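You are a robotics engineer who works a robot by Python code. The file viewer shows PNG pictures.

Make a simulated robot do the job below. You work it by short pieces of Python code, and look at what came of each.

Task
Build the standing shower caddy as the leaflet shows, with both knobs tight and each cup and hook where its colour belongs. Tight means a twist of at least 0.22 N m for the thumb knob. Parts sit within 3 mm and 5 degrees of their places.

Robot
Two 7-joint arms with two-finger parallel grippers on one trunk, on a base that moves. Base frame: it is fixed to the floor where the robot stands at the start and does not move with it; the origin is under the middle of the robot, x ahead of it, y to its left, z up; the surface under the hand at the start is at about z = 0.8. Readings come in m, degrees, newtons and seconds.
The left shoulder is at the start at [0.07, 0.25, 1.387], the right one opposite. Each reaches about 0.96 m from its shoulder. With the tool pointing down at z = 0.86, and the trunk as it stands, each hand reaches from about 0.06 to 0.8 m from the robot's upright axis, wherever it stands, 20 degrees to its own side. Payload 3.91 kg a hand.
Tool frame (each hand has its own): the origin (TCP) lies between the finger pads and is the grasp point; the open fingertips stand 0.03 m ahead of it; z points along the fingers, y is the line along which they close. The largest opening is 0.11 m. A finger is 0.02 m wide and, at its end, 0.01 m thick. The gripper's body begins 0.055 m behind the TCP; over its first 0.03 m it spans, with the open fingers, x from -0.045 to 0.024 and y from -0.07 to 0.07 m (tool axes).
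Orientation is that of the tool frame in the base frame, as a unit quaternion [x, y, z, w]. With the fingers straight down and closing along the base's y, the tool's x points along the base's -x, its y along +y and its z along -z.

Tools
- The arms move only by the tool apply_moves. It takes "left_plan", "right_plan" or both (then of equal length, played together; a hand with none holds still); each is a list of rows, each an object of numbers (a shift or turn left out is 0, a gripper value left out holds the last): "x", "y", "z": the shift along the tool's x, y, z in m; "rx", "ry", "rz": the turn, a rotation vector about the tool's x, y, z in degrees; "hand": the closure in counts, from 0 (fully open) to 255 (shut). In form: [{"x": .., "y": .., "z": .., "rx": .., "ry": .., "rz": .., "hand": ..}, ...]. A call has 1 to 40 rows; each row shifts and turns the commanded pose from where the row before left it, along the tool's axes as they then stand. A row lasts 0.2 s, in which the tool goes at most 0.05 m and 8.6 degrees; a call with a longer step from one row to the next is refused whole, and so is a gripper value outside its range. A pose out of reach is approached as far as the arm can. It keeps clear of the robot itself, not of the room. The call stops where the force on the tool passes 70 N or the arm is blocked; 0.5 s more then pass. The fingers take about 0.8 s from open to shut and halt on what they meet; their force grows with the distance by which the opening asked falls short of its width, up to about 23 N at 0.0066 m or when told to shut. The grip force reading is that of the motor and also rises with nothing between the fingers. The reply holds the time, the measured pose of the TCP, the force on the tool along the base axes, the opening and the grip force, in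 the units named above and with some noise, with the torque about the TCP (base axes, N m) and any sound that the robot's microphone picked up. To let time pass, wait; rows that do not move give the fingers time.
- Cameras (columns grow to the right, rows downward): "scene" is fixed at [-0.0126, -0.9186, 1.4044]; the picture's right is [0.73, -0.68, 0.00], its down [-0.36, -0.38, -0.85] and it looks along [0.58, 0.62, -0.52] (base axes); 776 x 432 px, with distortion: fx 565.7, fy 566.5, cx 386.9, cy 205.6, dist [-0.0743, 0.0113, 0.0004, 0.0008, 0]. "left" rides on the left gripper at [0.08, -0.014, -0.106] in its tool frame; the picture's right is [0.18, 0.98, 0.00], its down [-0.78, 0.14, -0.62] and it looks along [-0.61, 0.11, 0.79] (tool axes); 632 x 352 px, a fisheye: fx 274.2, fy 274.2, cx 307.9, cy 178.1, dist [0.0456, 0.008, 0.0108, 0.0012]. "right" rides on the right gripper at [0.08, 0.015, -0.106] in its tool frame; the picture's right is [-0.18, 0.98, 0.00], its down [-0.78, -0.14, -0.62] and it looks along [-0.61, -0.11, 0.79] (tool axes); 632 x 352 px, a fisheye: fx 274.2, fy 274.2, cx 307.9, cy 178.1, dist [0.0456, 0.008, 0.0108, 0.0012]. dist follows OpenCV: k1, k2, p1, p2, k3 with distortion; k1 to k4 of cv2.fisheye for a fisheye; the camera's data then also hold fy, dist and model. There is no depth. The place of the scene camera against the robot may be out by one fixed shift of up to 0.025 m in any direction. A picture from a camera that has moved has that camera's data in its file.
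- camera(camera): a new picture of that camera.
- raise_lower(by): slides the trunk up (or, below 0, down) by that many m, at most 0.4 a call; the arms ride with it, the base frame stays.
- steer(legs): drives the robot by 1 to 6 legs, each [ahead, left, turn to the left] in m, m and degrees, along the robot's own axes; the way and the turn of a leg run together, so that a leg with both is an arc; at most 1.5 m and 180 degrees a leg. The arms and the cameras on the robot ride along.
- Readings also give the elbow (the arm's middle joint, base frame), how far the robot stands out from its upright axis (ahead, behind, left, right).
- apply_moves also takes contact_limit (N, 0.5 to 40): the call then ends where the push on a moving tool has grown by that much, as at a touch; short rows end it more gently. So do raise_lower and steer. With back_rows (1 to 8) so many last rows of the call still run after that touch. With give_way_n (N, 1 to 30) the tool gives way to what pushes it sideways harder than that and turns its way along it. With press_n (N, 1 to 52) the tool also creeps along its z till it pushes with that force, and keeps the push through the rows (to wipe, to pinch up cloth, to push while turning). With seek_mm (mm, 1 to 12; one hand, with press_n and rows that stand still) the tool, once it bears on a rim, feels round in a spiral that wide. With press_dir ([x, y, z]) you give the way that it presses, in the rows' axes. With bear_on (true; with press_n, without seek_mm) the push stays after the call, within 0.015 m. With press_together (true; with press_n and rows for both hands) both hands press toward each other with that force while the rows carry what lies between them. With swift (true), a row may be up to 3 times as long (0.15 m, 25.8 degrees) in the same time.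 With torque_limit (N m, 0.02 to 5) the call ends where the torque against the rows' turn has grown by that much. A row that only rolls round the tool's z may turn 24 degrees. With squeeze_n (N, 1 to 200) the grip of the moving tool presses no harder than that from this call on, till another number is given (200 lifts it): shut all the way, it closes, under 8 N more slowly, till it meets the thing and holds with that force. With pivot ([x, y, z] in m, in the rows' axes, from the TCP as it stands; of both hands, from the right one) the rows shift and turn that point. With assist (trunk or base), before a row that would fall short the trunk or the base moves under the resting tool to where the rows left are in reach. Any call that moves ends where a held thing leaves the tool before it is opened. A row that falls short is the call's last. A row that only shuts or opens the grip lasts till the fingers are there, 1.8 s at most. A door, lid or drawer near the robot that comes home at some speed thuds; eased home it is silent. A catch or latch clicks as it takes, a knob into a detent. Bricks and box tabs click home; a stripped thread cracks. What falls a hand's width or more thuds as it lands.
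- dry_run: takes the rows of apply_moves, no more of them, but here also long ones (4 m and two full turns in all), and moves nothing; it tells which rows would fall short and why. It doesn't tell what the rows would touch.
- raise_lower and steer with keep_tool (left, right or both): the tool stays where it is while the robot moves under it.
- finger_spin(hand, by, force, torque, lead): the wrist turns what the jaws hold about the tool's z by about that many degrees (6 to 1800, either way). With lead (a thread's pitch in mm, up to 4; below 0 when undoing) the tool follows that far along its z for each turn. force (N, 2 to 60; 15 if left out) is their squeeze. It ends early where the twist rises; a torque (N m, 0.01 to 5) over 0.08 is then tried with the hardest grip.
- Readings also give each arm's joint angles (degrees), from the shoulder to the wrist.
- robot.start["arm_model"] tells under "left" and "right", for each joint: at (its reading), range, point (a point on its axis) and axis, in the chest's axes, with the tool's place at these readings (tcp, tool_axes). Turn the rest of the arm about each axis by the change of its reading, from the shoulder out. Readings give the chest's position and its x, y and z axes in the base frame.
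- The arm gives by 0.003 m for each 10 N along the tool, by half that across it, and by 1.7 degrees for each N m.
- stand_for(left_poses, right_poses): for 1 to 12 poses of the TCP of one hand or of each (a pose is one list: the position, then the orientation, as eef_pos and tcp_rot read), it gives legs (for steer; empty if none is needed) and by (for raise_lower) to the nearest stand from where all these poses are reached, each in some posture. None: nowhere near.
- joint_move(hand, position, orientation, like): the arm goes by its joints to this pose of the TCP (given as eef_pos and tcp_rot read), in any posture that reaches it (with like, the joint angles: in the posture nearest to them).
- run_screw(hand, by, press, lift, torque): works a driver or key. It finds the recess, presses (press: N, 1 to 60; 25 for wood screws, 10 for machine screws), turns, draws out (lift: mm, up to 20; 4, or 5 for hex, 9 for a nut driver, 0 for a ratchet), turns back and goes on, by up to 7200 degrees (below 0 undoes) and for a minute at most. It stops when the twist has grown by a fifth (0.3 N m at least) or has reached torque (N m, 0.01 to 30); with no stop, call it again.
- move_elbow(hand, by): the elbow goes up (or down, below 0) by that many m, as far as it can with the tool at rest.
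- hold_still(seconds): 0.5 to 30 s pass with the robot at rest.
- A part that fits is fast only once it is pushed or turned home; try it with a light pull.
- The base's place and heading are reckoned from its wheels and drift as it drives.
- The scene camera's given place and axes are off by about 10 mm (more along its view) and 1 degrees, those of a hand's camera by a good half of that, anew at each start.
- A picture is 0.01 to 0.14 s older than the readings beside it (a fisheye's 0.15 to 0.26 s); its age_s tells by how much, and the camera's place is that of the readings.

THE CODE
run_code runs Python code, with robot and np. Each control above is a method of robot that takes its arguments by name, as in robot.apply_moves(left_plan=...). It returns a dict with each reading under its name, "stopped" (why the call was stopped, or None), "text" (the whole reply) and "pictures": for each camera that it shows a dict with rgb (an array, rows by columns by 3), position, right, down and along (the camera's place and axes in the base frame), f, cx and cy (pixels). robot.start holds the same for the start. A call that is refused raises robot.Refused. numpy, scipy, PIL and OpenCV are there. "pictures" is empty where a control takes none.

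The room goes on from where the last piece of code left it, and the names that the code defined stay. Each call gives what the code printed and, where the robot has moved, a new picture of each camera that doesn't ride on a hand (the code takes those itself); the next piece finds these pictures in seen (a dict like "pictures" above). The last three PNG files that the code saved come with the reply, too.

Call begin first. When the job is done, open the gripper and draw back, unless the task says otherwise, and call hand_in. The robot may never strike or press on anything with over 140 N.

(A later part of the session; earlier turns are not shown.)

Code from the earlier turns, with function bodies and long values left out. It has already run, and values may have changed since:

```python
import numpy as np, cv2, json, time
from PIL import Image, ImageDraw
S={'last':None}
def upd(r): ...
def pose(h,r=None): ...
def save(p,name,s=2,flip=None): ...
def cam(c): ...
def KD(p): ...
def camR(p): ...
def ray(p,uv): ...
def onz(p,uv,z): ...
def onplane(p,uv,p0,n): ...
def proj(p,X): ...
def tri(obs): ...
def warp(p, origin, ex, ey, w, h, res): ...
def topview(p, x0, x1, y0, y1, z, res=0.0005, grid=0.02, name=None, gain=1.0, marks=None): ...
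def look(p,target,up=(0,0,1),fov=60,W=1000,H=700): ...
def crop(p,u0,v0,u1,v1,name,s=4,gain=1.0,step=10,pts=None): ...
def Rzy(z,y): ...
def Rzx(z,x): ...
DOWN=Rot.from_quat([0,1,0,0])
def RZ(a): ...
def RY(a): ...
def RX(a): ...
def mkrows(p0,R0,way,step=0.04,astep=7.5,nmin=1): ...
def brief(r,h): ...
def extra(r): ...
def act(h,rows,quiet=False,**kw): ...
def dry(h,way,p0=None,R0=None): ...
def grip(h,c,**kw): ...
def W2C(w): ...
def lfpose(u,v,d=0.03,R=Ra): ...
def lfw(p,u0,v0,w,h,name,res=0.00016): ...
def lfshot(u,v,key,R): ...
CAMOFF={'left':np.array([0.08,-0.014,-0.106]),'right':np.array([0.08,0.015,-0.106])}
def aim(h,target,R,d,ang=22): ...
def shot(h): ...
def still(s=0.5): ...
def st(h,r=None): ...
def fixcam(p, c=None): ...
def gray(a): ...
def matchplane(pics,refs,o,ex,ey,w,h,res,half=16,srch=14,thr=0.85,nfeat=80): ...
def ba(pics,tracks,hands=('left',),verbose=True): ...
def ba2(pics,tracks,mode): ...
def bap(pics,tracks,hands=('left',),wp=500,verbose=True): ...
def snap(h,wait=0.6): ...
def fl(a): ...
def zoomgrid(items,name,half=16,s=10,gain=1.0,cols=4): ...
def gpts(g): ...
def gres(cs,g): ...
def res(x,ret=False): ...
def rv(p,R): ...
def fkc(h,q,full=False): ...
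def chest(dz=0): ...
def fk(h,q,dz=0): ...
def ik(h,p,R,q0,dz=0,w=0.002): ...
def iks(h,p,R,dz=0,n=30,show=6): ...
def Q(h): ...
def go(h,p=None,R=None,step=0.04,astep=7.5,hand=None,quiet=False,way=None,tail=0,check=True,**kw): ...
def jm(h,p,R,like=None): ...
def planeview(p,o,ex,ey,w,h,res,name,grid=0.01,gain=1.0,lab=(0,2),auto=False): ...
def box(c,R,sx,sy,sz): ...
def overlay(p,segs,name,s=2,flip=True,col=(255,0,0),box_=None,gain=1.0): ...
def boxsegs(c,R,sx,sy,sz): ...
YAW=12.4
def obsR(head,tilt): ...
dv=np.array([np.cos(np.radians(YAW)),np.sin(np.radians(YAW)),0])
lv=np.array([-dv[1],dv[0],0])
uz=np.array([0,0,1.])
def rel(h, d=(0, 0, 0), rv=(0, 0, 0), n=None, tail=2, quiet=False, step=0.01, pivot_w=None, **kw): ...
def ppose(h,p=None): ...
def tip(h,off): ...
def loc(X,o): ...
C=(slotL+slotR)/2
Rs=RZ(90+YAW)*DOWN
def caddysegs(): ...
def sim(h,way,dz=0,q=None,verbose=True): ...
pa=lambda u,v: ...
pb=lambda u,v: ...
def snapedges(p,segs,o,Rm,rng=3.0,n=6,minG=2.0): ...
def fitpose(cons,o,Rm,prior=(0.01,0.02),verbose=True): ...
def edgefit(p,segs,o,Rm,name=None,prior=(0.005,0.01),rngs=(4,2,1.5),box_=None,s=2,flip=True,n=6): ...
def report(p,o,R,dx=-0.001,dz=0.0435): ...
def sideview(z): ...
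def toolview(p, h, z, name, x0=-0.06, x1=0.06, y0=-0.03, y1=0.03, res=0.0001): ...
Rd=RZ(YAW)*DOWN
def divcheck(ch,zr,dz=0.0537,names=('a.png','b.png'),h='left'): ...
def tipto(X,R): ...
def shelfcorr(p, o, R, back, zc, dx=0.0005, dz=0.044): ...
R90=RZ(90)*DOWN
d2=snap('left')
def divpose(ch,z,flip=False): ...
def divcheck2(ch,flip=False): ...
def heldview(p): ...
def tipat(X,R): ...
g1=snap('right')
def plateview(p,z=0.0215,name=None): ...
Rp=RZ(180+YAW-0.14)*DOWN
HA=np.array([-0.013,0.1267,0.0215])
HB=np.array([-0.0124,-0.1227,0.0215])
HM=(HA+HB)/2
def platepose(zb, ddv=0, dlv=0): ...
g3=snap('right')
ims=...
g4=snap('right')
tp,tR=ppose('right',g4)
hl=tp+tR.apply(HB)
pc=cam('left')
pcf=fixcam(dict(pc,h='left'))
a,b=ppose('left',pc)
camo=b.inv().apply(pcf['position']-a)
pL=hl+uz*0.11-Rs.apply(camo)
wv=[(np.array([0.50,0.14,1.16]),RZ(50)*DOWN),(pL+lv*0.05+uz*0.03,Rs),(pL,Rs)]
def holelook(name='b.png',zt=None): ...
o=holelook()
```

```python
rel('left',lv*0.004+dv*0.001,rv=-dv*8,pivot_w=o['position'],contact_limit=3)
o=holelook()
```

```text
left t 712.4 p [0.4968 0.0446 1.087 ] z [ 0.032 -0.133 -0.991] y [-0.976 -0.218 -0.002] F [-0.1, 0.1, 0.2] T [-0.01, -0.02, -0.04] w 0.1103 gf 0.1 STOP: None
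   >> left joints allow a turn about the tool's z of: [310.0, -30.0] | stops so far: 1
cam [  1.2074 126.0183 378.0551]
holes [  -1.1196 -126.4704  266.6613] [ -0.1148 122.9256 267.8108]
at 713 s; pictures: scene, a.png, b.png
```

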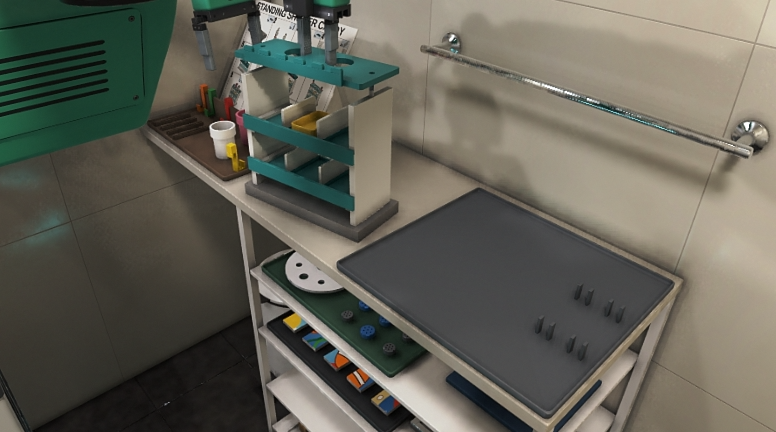

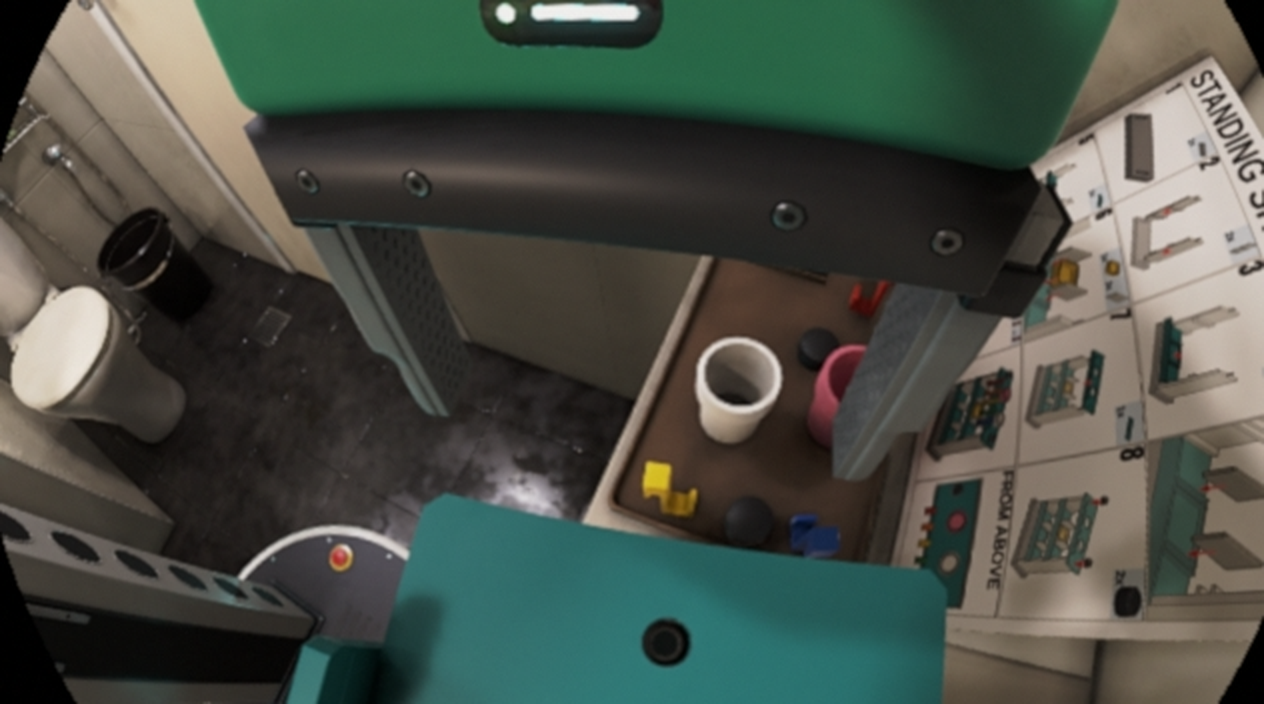

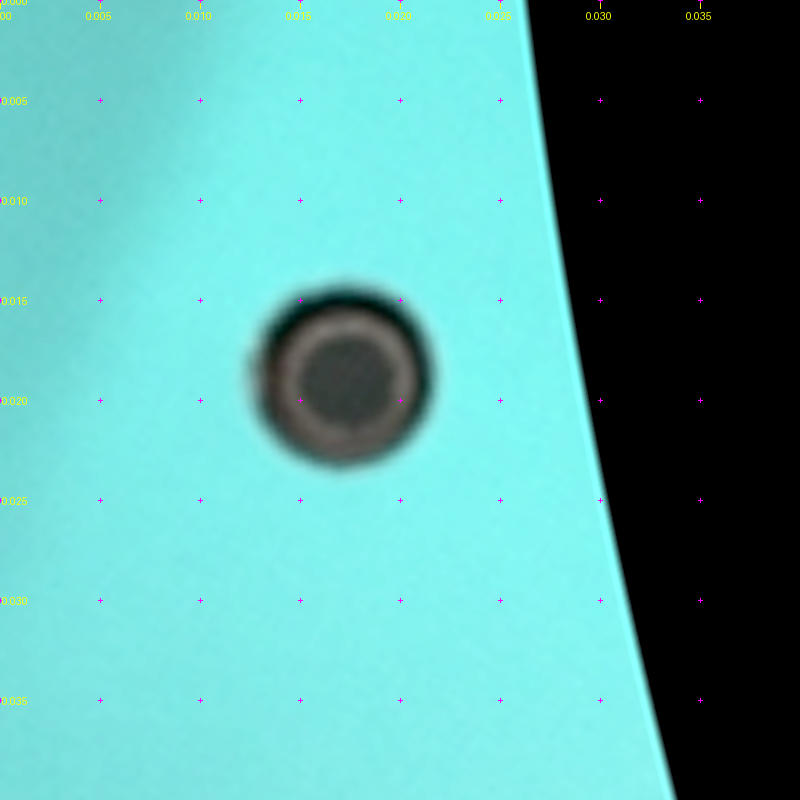

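```python
r=rel('right',-uz*0.034,contact_limit=3,step=0.002)
o=holelook(); print(S['last']['right_mean force'],S['last']['right_ft_torque'])
sc=cam('scene'); save(sc['rgb'][20:150,220:420],'c.png',6)
```

```text
right t 717.1 p [ 0.5658 -0.1321  1.0839] z [-0.002  0.004 -1.   ] y [ 0.217 -0.976 -0.004] F [-0.6, 0.5, -2.2] T [0.02, -0.04, -0.06] w 0.0462 gf 22.6 STOP: stopped in row 18 (right hand): the force on the tool changed by as much as was asked; the commanded pose now lies on the row's line, as far along as the tool got
   >> right joints allow a turn about the tool's z of: [290.0, -50.0] | stops so far: 1 | stopped in row 18 (right hand): the force on the tool changed by as much as was asked; the commanded pose now lies on the row's line, as far along as the tool got
cam [  1.1097 126.0396 378.156 ]
holes [  -2.0406 -125.7305  238.9305] [ -1.26   123.6679 239.6796]
[0.0, 0.16, -1.96] [0.15, -0.09, -0.03]
at 718 s; pictures: scene, a.png, b.png, c.png
```

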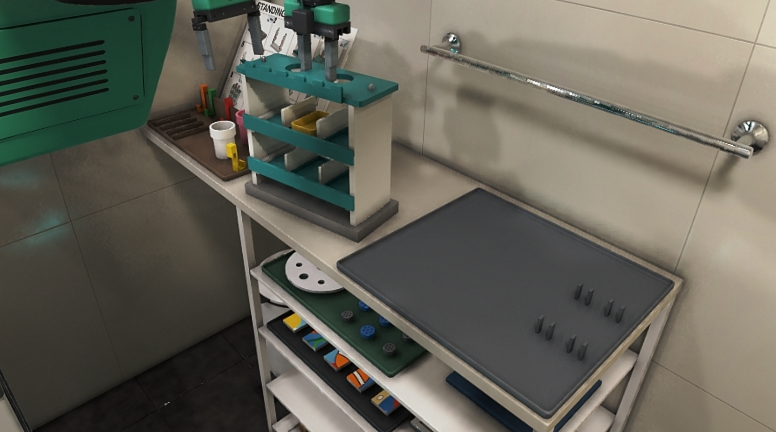

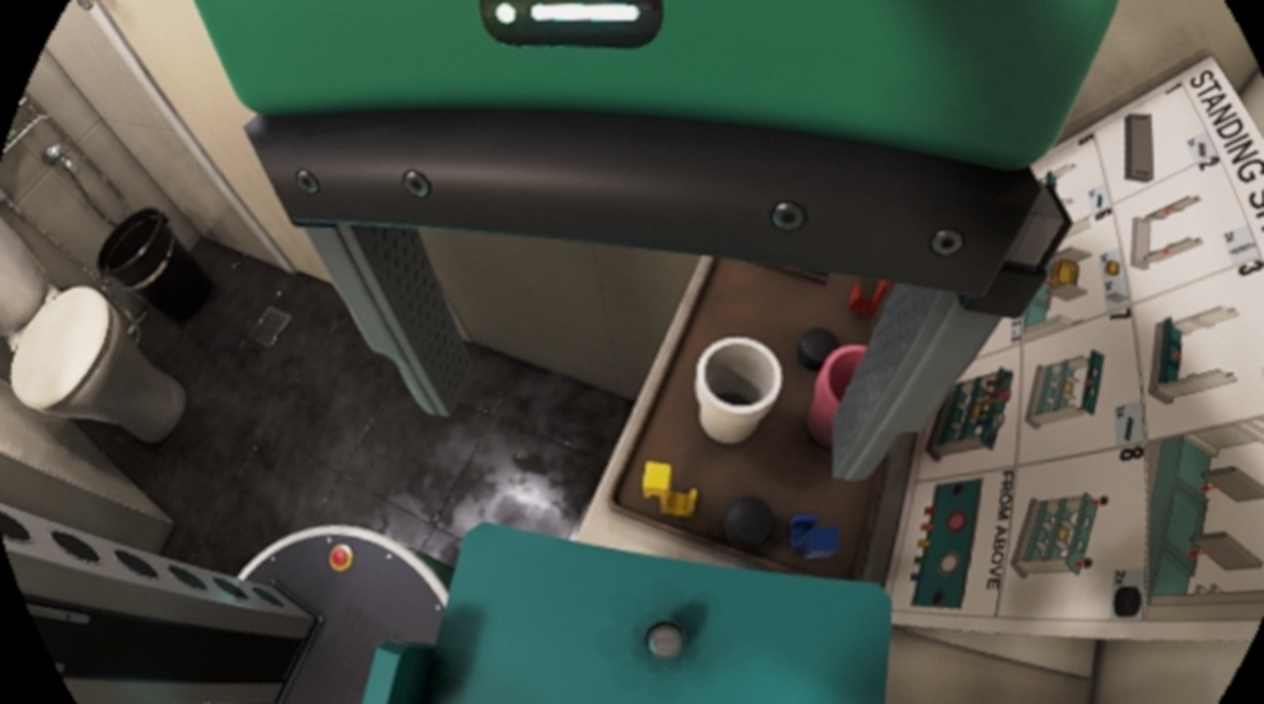

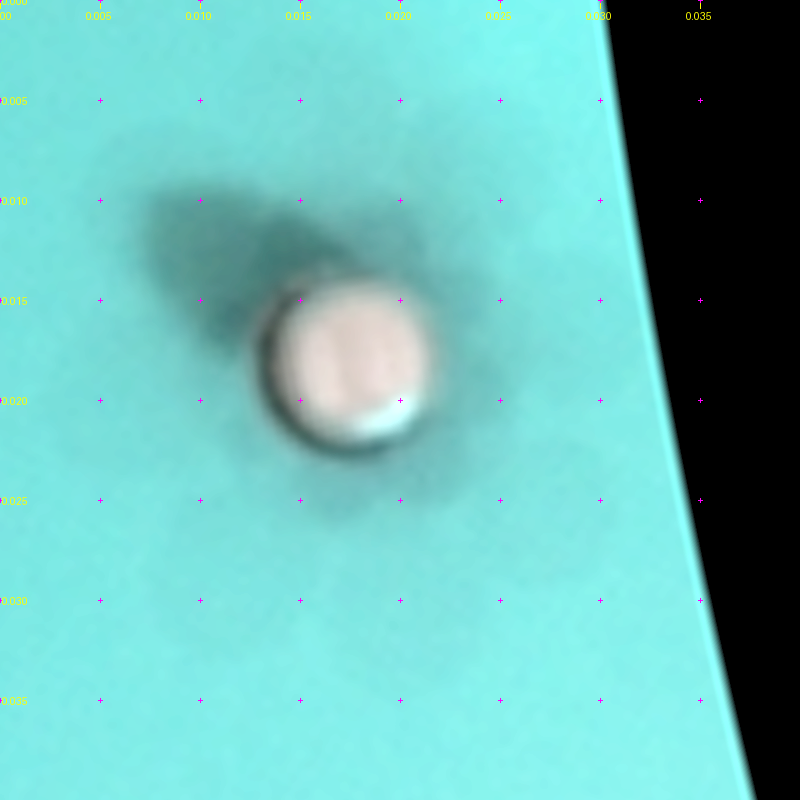

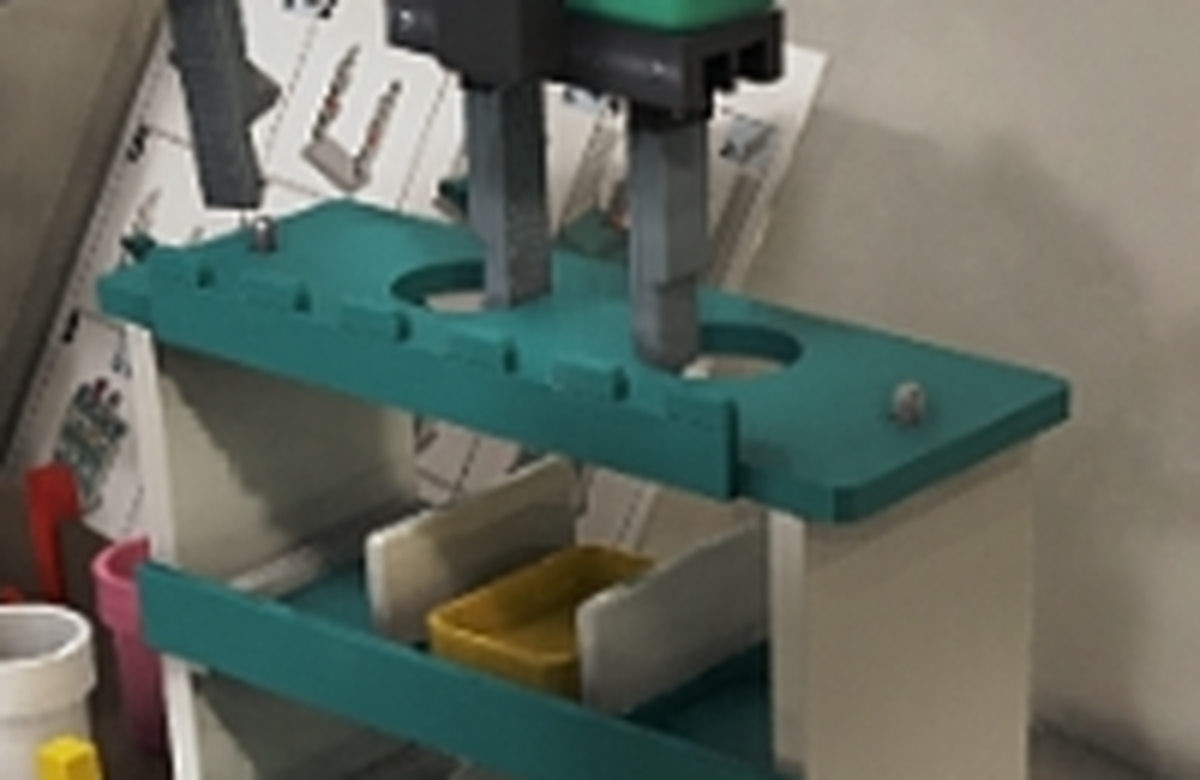

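```python
for i in range(6):
    r=rel('right',-uz*0.001,tail=4,quiet=True); F=np.array(r['right_mean force']); tp,tR=ppose('right')
    print(i,loc(tp+tR.apply(HM),C).round(1),(F@np.c_[dv,lv,uz]).round(1),r['right_ft_torque'],[l for l in r['text'].split('\n') if 'sound' in l or 'click' in l])
    if F[2]>7: break
rel('right',uz*0.002,quiet=True)
grip('right',W2C(0.066))
rel('right',uz*0.05,step=0.02)
g5=snap('right'); save(g5,'a.png',2,flip=True)
planeview(g5,C+uz*0.2395+dv*0.07+lv*0.16,-lv,-dv,0.32,0.15,0.00022,'b.png',lab=None,auto=True)
go('left',way=[(pL+lv*0.06+uz*0.03,Rs)]); st('left')
```

```text
0 [ -1.7  -0.9 239.1] [-0.1 -0.1 -0.2] [0.2, -0.08, -0.04] []
1 [ -2.   -1.3 238.9] [1.2 0.1 1.9] [0.2, -0.18, -0.04] []
2 [ -2.   -1.2 239. ] [ 0.1 -0.1  5. ] [0.18, -0.15, -0.05] []
3 [ -2.   -1.1 238.9] [-0.5 -0.8  7. ] [0.17, -0.15, -0.06] []
4 [ -2.   -0.9 238.9] [-0.3 -0.8  9.5] [0.17, -0.19, -0.07] []
right t 725.2 p [ 0.5657 -0.1316  1.0849] z [-0.002  0.004 -1.   ] y [ 0.215 -0.977 -0.004] F [0.1, 0.4, 0.1] T [-0.01, 0.0, -0.03] w 0.0664 gf 0.1 STOP: None
   >> right joints allow a turn about the tool's z of: [290.0, -50.0] | stops so far: 1
right t 726.3 p [ 0.565  -0.1315  1.1335] z [-0.002  0.004 -1.   ] y [ 0.215 -0.977 -0.004] F [0.9, 0.3, 0.6] T [0.01, 0.04, -0.01] w 0.0664 gf 0.0 STOP: None
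   >> right joints allow a turn about the tool's z of: [290.0, -50.0] | stops so far: 1
left t 728.0 p [0.4816 0.1126 1.1249] z [-0.004 -0.005 -1.   ] y [-0.977 -0.214  0.005] F [0.0, 0.1, -0.8] T [-0.03, -0.04, -0.01] w 0.1103 gf 0.0 STOP: None
   >> left joints allow a turn about the tool's z of: [300.0, -30.0] | stops so far: 1
  elbow [0.1633, 0.2923, 1.3814] out [0.653, 0.29, 0.72, 0.318] q [87.1, 82.9, -98.0, 115.2, 85.1, -80.2, 135.2]
at 728 s; pictures: scene, a.png, b.png
```

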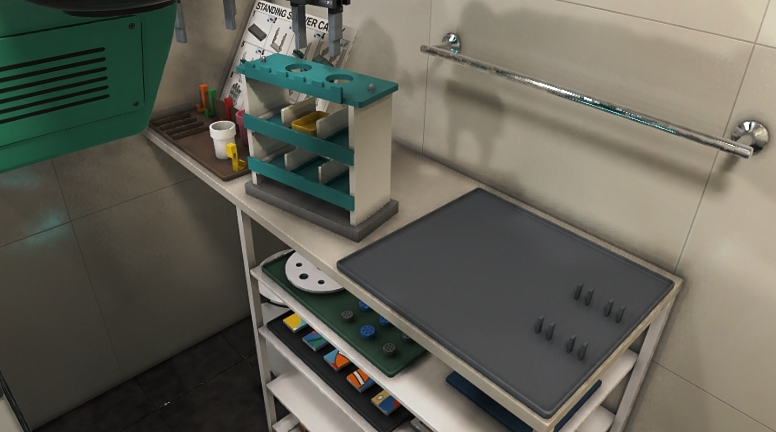

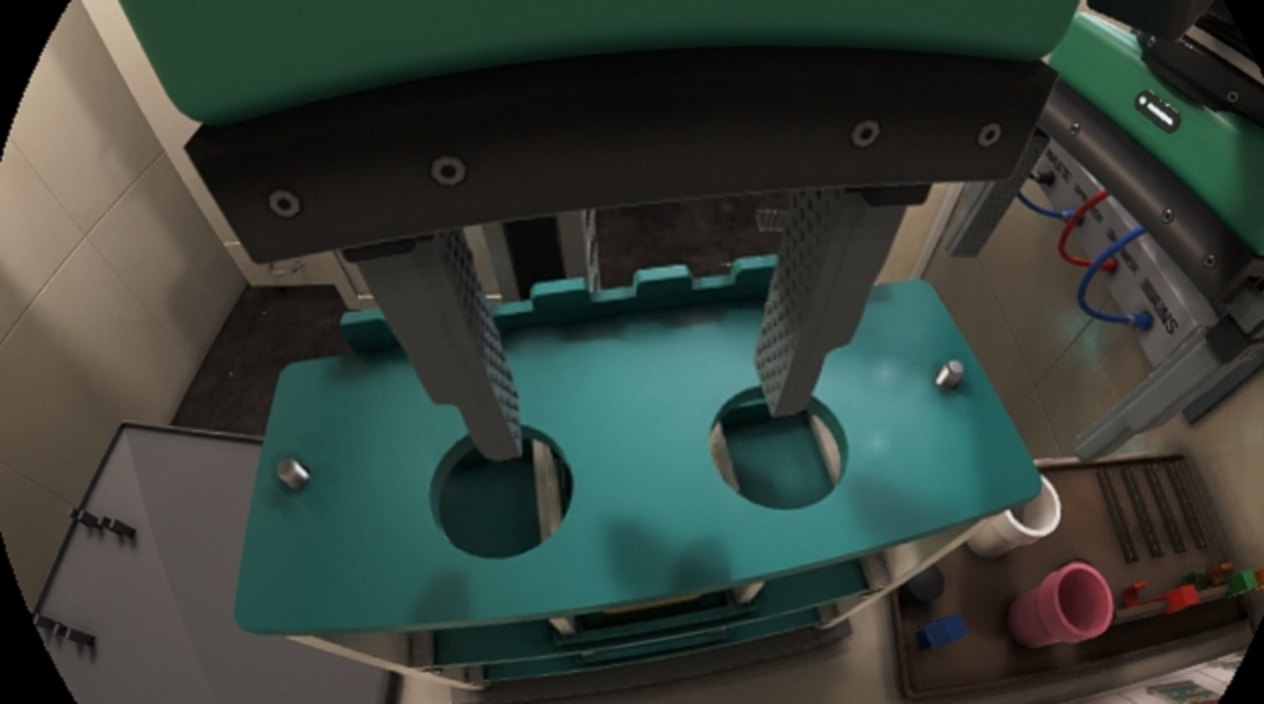

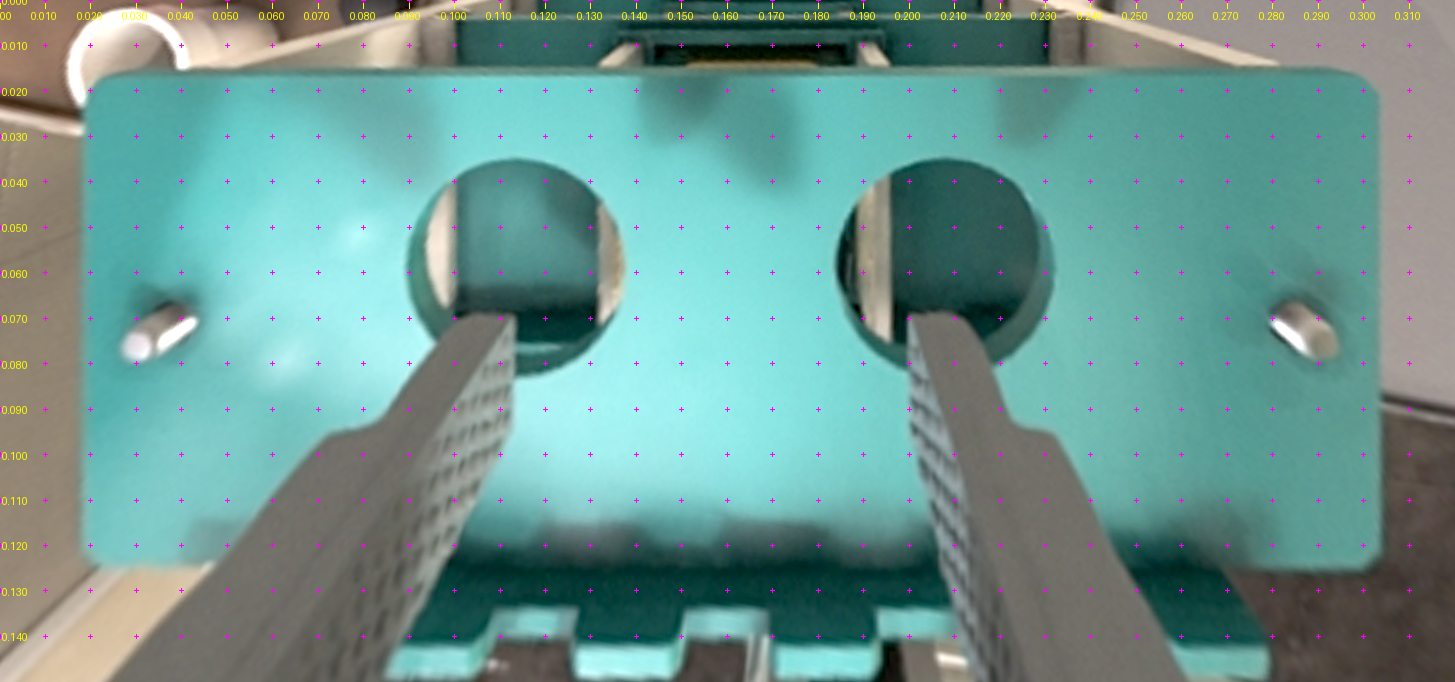

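```python
go('right',way=[(np.array([0.56,-0.30,1.17]),RZ(150)*DOWN),(np.array([0.52,-0.45,1.12]),R90)],hand=0); st('right')
wv=[(np.array([0.53,0.20,1.08]),RZ(45)*DOWN),(np.array([0.56,0.22,0.97]),DOWN)]
sim('left',wv)
go('left',way=wv); st('left')
k1=snap('left'); save(k1,'a.png',2,flip=True)
planeview(k1,[0.64,0.32,0.822],[0,-1,0],[-1,0,0],0.30,0.17,0.00022,'b.png',lab=(1,0),auto=True)
```

```text
right t 731.6 p [ 0.5196 -0.4514  1.1186] z [-0.001 -0.004 -1.   ] y [-1.    -0.008  0.001] F [0.5, 0.4, 0.5] T [0.02, -0.04, -0.06] w 0.11 gf 0.1 STOP: None
   >> right joints allow a turn about the tool's z of: [180.0, -160.0] | stops so far: 1
  elbow [0.4413, -0.7939, 1.4308] out [0.571, 0.29, 0.719, 0.517] q [97.9, 31.0, -111.9, 112.8, 89.3, -71.2, -9.8]
  q [  85.   79. -101.   95.   87.  -73.   62.] err 0.0 elbow [0.186 0.287 1.376]
  q [  75.   69. -105.   80.   89.  -60.   12.] err 0.0 elbow [0.241 0.266 1.343]
  max elbow y 0.292
left t 735.7 p [0.5602 0.2216 0.9743] z [ 0.008  0.004 -1.   ] y [-0.     1.     0.004] F [0.1, -0.4, 0.7] T [-0.03, 0.02, -0.03] w 0.1103 gf 0.0 STOP: None
   >> left joints allow a turn about the tool's z of: [180.0, -160.0] | stops so far: 1
  elbow [0.2369, 0.271, 1.3484] out [0.59, 0.29, 0.69, 0.517] q [74.2, 70.5, -103.9, 81.6, 88.2, -60.2, 12.3]
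at 736 s; pictures: scene, a.png, b.png
```

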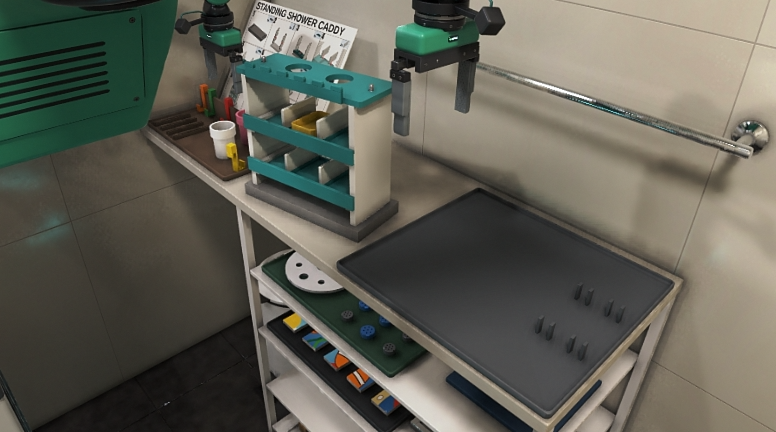

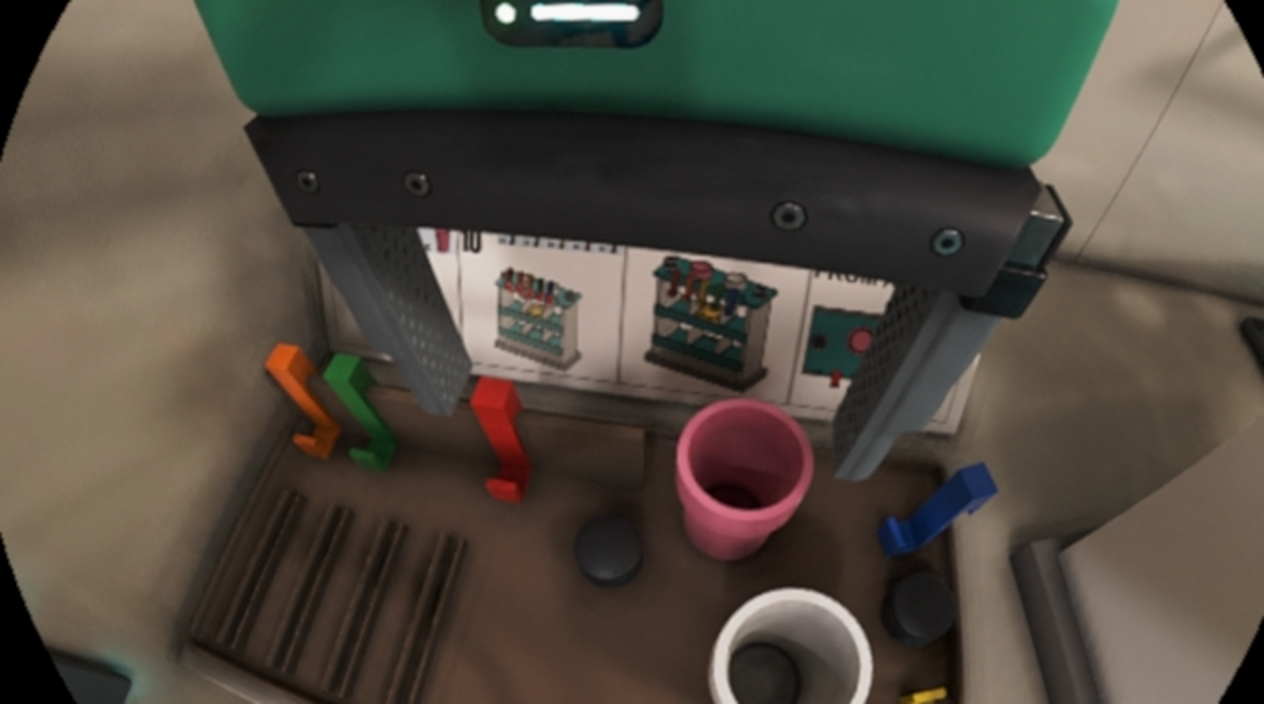

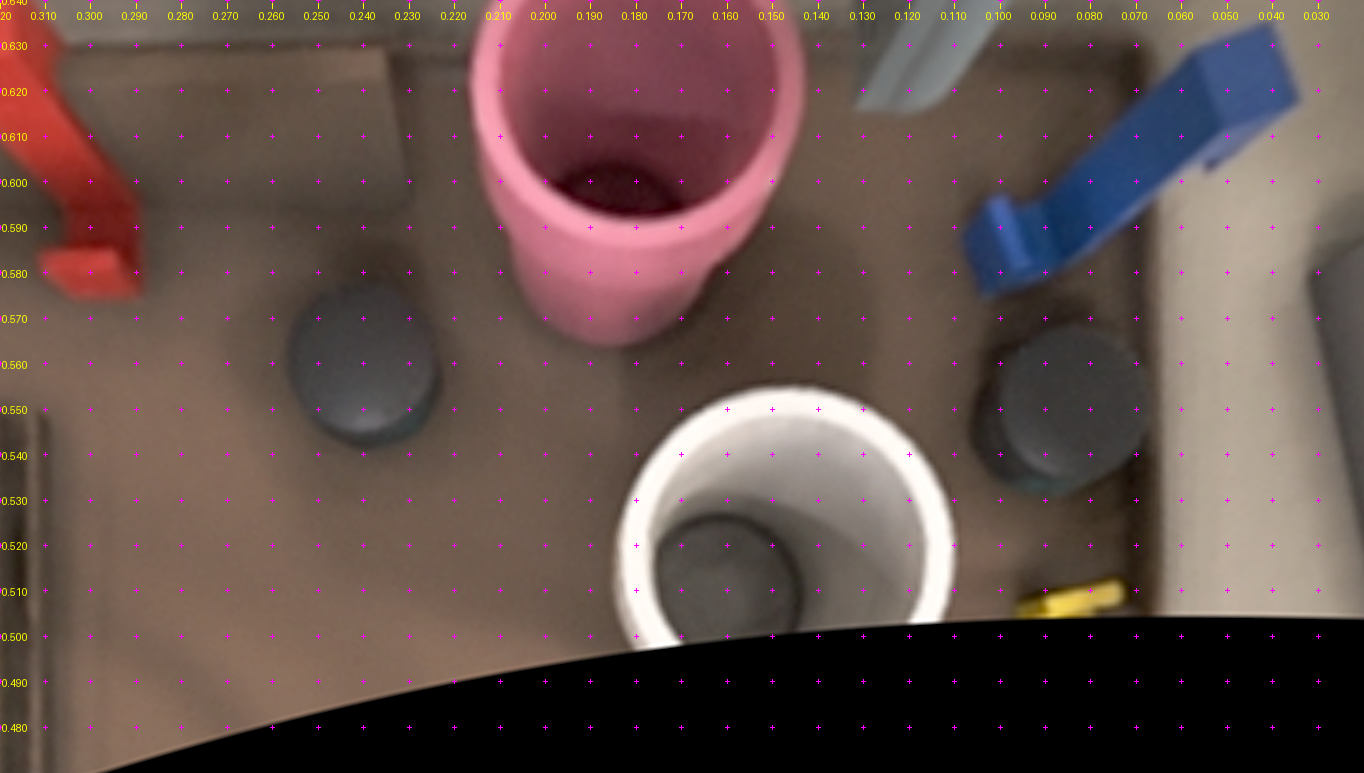

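```python
Rk=RZ(-40)*DOWN
go('left',[0.561,0.2403,0.93],Rk,hand=W2C(0.046))
go('left',[0.561,0.2403,0.875],Rk,contact_limit=3,tail=2); st('left')
k2=snap('left'); save(k2,'a.png',2,flip=True); print(ppose('left',k2)[0])
ims=[np.array(planeview(p,[0.591,0.2703,0.822],[0,-1,0],[-1,0,0],0.06,0.06,0.0001,None,lab=(1,0),auto=True)) for p in (k1,k2)]
Image.fromarray(np.hstack(ims)).save('b.png')
```

```text
left t 737.9 p [0.5634 0.2422 0.9278] z [-0.002 -0.006 -1.   ] y [ 0.646  0.763 -0.006] F [-0.3, -0.3, 0.8] T [0.02, -0.01, 0.0] w 0.0467 gf 0.1 STOP: None
   >> left joints allow a turn about the tool's z of: [140.0, -200.0] | stops so far: 1
left t 740.5 p [0.5585 0.2413 0.876 ] z [ 0.002 -0.001 -1.   ] y [0.645 0.765 0.001] F [0.0, 0.4, -1.4] T [0.05, 0.04, 0.0] w 0.0467 gf 0.0 STOP: None
   >> left joints allow a turn about the tool's z of: [130.0, -200.0] | stops so far: 1
  elbow [0.2629, 0.2471, 1.2965] out [0.592, 0.29, 0.673, 0.517] q [64.0, 63.8, -103.4, 68.7, 92.4, -51.4, -34.5]
[0.5589 0.2403 0.8752]
at 741 s; pictures: scene, a.png, b.png
```

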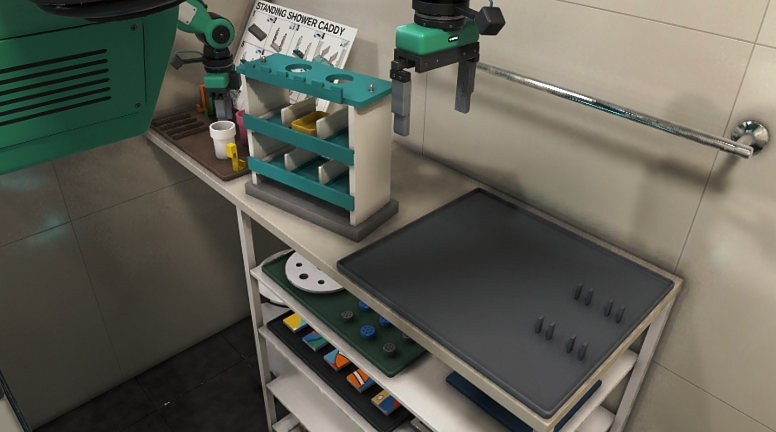

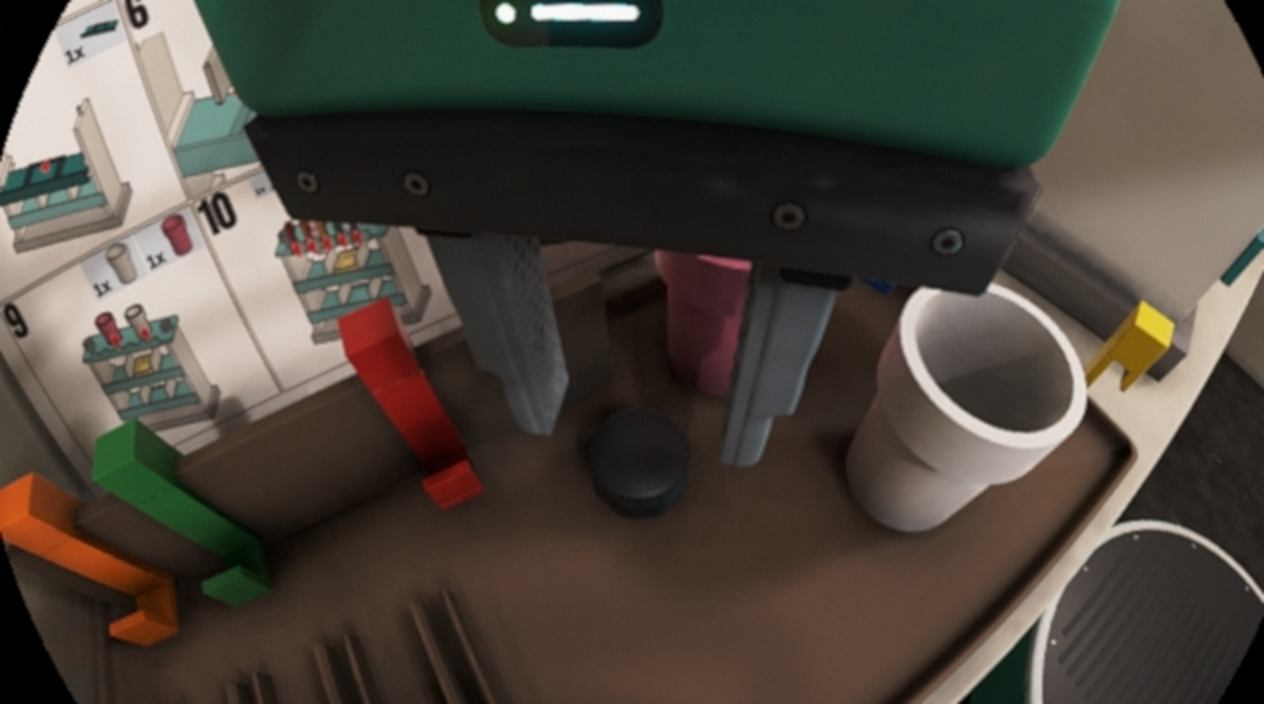

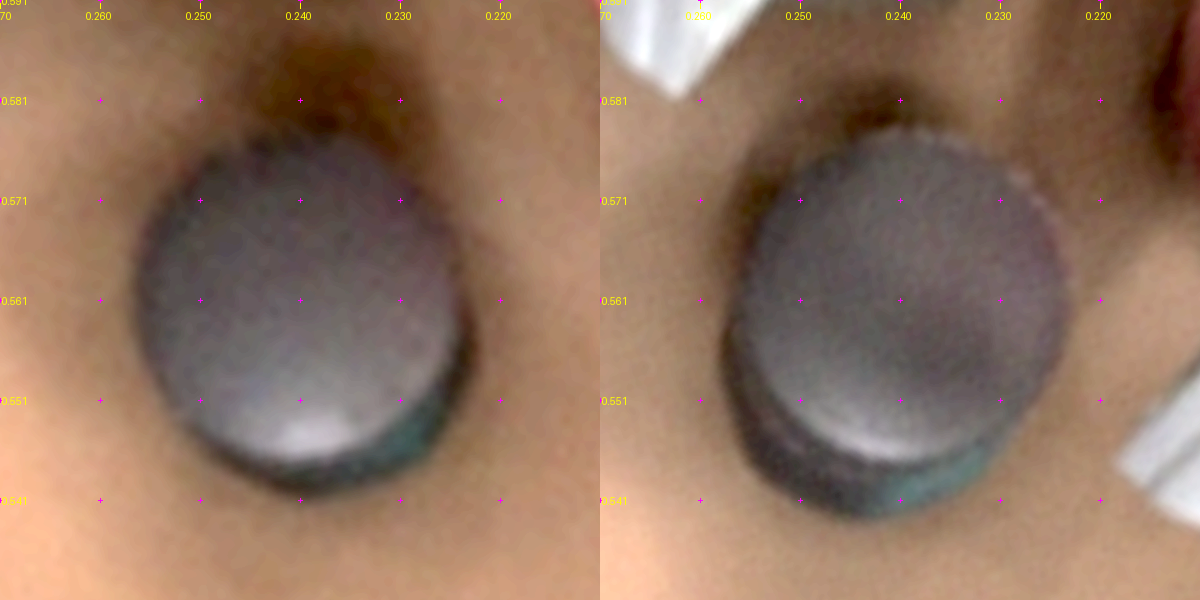

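```python
rel('left',[0.0024,-0.0008,-0.0355],contact_limit=3,step=0.005)
k3=snap('left'); tp,tR=ppose('left',k3); print(tp)
im1=np.array(toolview(k3,'left',tp[2]-0.822,None,x0=-0.03,x1=0.03))
Image.fromarray(im1).save('b.png'); save(k3,'a.png',2,flip=True)
```

```text
left t 743.3 p [0.5618 0.2389 0.8404] z [ 0.002 -0.001 -1.   ] y [0.643 0.766 0.001] F [-0.1, 1.1, 0.3] T [0.0, 0.0, 0.01] w 0.0467 gf 0.1 STOP: None
   >> left joints allow a turn about the tool's z of: [130.0, -210.0] | stops so far: 1
[0.5632 0.2375 0.8397]
at 744 s; pictures: scene, b.png, a.png
```

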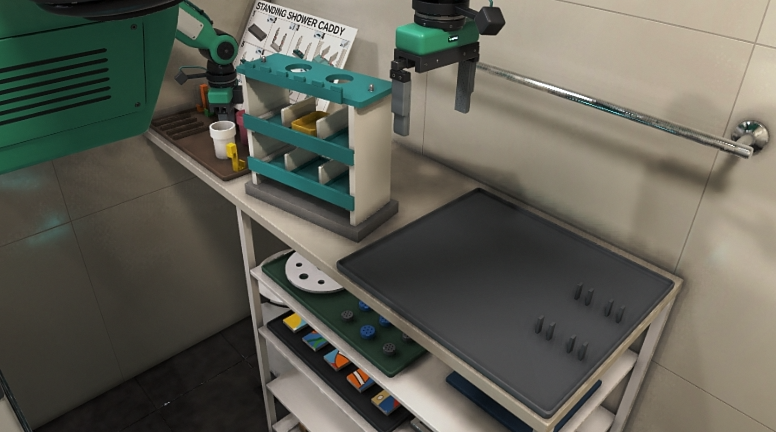

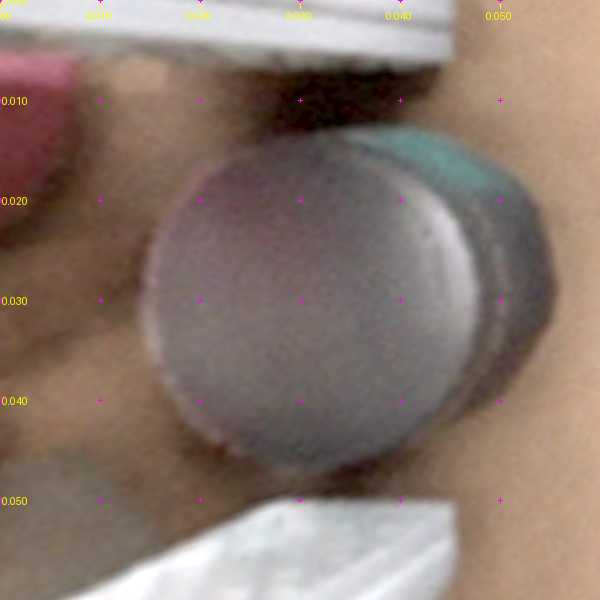

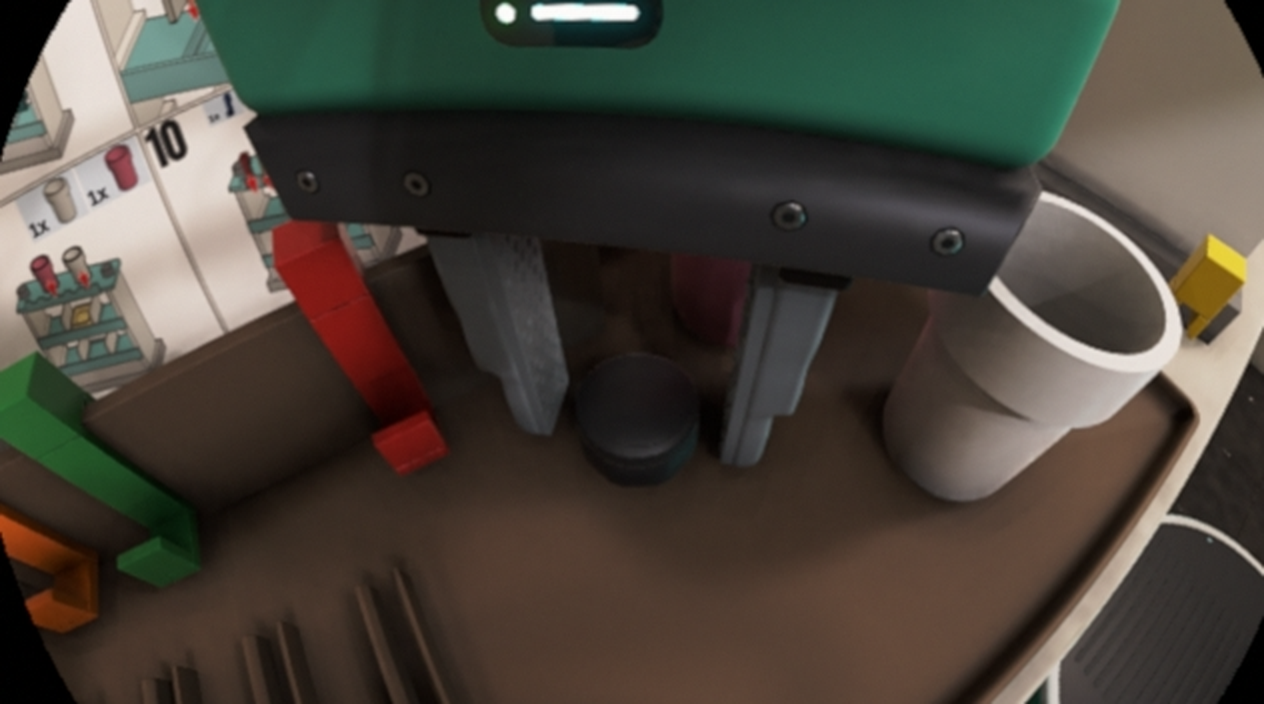

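```python
rel('left',tR.apply([0.0013,0.0003,0]),quiet=True)
grip('left',255)
k4=snap('left'); tp4,tR4=ppose('left',k4); print(tp4); zk=tp4[2]-0.822
rel('left',uz*0.08,step=0.02)
k5=snap('left')
Image.fromarray(np.hstack([np.array(toolview(p,'left',0.0177,None,x0=-0.03,x1=0.03)) for p in (k4,k5)])).save('b.png')
studR=C-lv*0.1243+uz*0.2395; studL=C+lv*0.1243+uz*0.2395
wv=[(np.array([0.54,0.22,1.02]),RZ(-20)*DOWN),(np.array([0.53,0.16,1.17]),DOWN),(studR+uz*0.10,Rd)]
sim('left',wv+[(studR+uz*0.035,Rd)]); st('right')
```

```text
left t 745.7 p [0.562  0.2393 0.8412] z [-0.002  0.005 -1.   ] y [0.643 0.766 0.002] F [0.6, 0.3, 0.4] T [-0.02, 0.0, -0.02] w 0.0326 gf 22.8 STOP: None
   >> left joints allow a turn about the tool's z of: [130.0, -210.0] | stops so far: 1
[0.5619 0.2396 0.8393]
left t 747.7 p [0.5625 0.2401 0.9193] z [-0.004  0.008 -1.   ] y [0.643 0.766 0.004] F [0.6, 0.3, 0.2] T [-0.01, 0.01, 0.0] w 0.0326 gf 22.8 STOP: None
   >> left joints allow a turn about the tool's z of: [140.0, -200.0] | stops so far: 1
  q [  76.   76. -100.   88.   87.  -67.   -6.] err 0.0 elbow [0.205 0.281 1.356]
  q [ 89.  80. -93. 103.  89. -86.  23.] err 0.0 elbow [0.183 0.288 1.384]
  q [ 88.  31. -92. 102.  87. -87.  84.] err 0.0 elbow [0.444 0.086 1.373]
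  q [ 83.  30. -95. 100.  82. -82.  83.] err 0.0 elbow [0.443 0.083 1.341]
  max elbow y 0.288
  elbow [0.4405, -0.7947, 1.4292] out [0.595, 0.29, 0.682, 0.517] q [98.1, 31.2, -111.8, 113.0, 89.5, -71.3, -10.0]
at 748 s; pictures: scene, b.png
```

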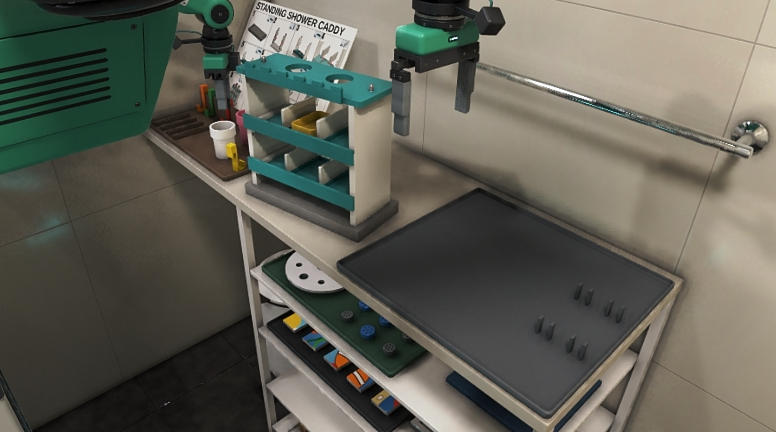

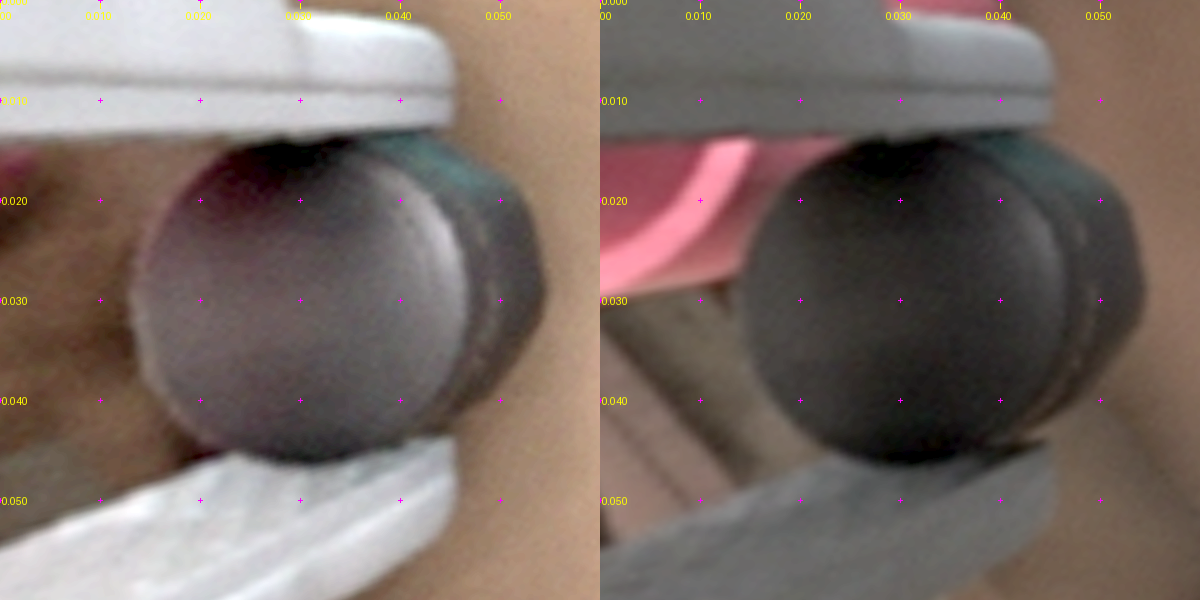

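```python
Rob=RZ(90+YAW)*RY(-50)*DOWN
pob=C-lv*0.25+uz*0.25-dv*0.015
sim('right',[(np.array([0.58,-0.45,1.12]),RZ(90+YAW)*RY(-25)*DOWN),(pob,Rob)])
go('right',way=[(np.array([0.58,-0.45,1.12]),RZ(90+YAW)*RY(-25)*DOWN),(pob,Rob)]); st('right')
go('left',way=wv,step=0.03); st('left')
go('left',studR+uz*0.062,Rd,contact_limit=3,tail=2)
def knoblook(stud,obs=True):
    p=snap('left'); tp,tR=ppose('left',p); print('knob bottom rel stud base',loc(tp+tR.apply([0.0003,0,0.035]),stud),'tilt',np.degrees((tR*Rd.inv()).as_rotvec()).round(2))
    im=np.array(planeview(p,stud+dv*0.04+lv*0.03,-lv,-dv,0.06,0.06,0.0001,None,lab=None,auto=True))
    if obs:
        o=snap('right',0); save(o,'a.png',2,flip=True); print('obs cam',loc(o['position'],stud))
        n=(stud-o['position'])*[1,1,0]; n/=np.linalg.norm(n); ex=np.cross(n,uz)
        im=np.hstack([im,np.array(planeview(o,stud+uz*0.05-ex*0.03,ex,-uz,0.06,0.06,0.0001,None,lab=None,auto=True))])
    Image.fromarray(im).save('b.png'); save(p,'c.png',2,flip=True)
knoblook(studR)
```

```text
q [  88.   39. -101.  101.  104.  -60.  -47.] err 0.0 elbow [ 0.411 -0.839  1.372]
  q [ 70.  35. -90.  90. 120. -50. -68.] err 0.0 elbow [ 0.408 -0.816  1.274]
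  max elbow y -0.814
right t 750.3 p [ 0.5957 -0.3846  1.0751] z [-0.161  0.75  -0.642] y [-0.978 -0.211 -0.001] F [-0.8, 0.4, -1.6] T [0.02, -0.03, 0.01] w 0.11 gf 0.0 STOP: None
   >> right joints allow a turn about the tool's z of: [260.0, -110.0] | stops so far: 1
  elbow [0.4069, -0.8211, 1.2753] out [0.667, 0.29, 0.683, 0.539] q [71.0, 35.9, -90.5, 91.3, 120.2, -48.8, -67.2]
left t 756.3 p [ 0.5814 -0.2578  1.1636] z [ 0.003 -0.006 -1.   ] y [-0.217  0.976 -0.006] F [-1.0, 0.2, 0.2] T [0.03, 0.01, -0.02] w 0.0326 gf 23.0 STOP: None
   >> left joints allow a turn about the tool's z of: [250.0, -80.0] | stops so far: 1
  elbow [0.441, 0.0877, 1.3824] out [0.667, 0.29, 0.51, 0.541] q [89.2, 31.5, -93.9, 103.5, 88.0, -85.5, 84.7]
left t 758.4 p [ 0.5811 -0.255   1.1261] z [-0.004  0.004 -1.   ] y [-0.217  0.976  0.004] F [0.1, -0.2, -0.3] T [0.01, 0.01, 0.03] w 0.0326 gf 22.2 STOP: None
   >> left joints allow a turn about the tool's z of: [250.0, -90.0] | stops so far: 1
knob bottom rel stud base [-0.3337  2.7278 27.0168] tilt [0.14 0.45 0.14]
obs cam [ -27.5554 -250.4211   15.1059]
at 759 s; pictures: scene, a.png, b.png, c.png
```

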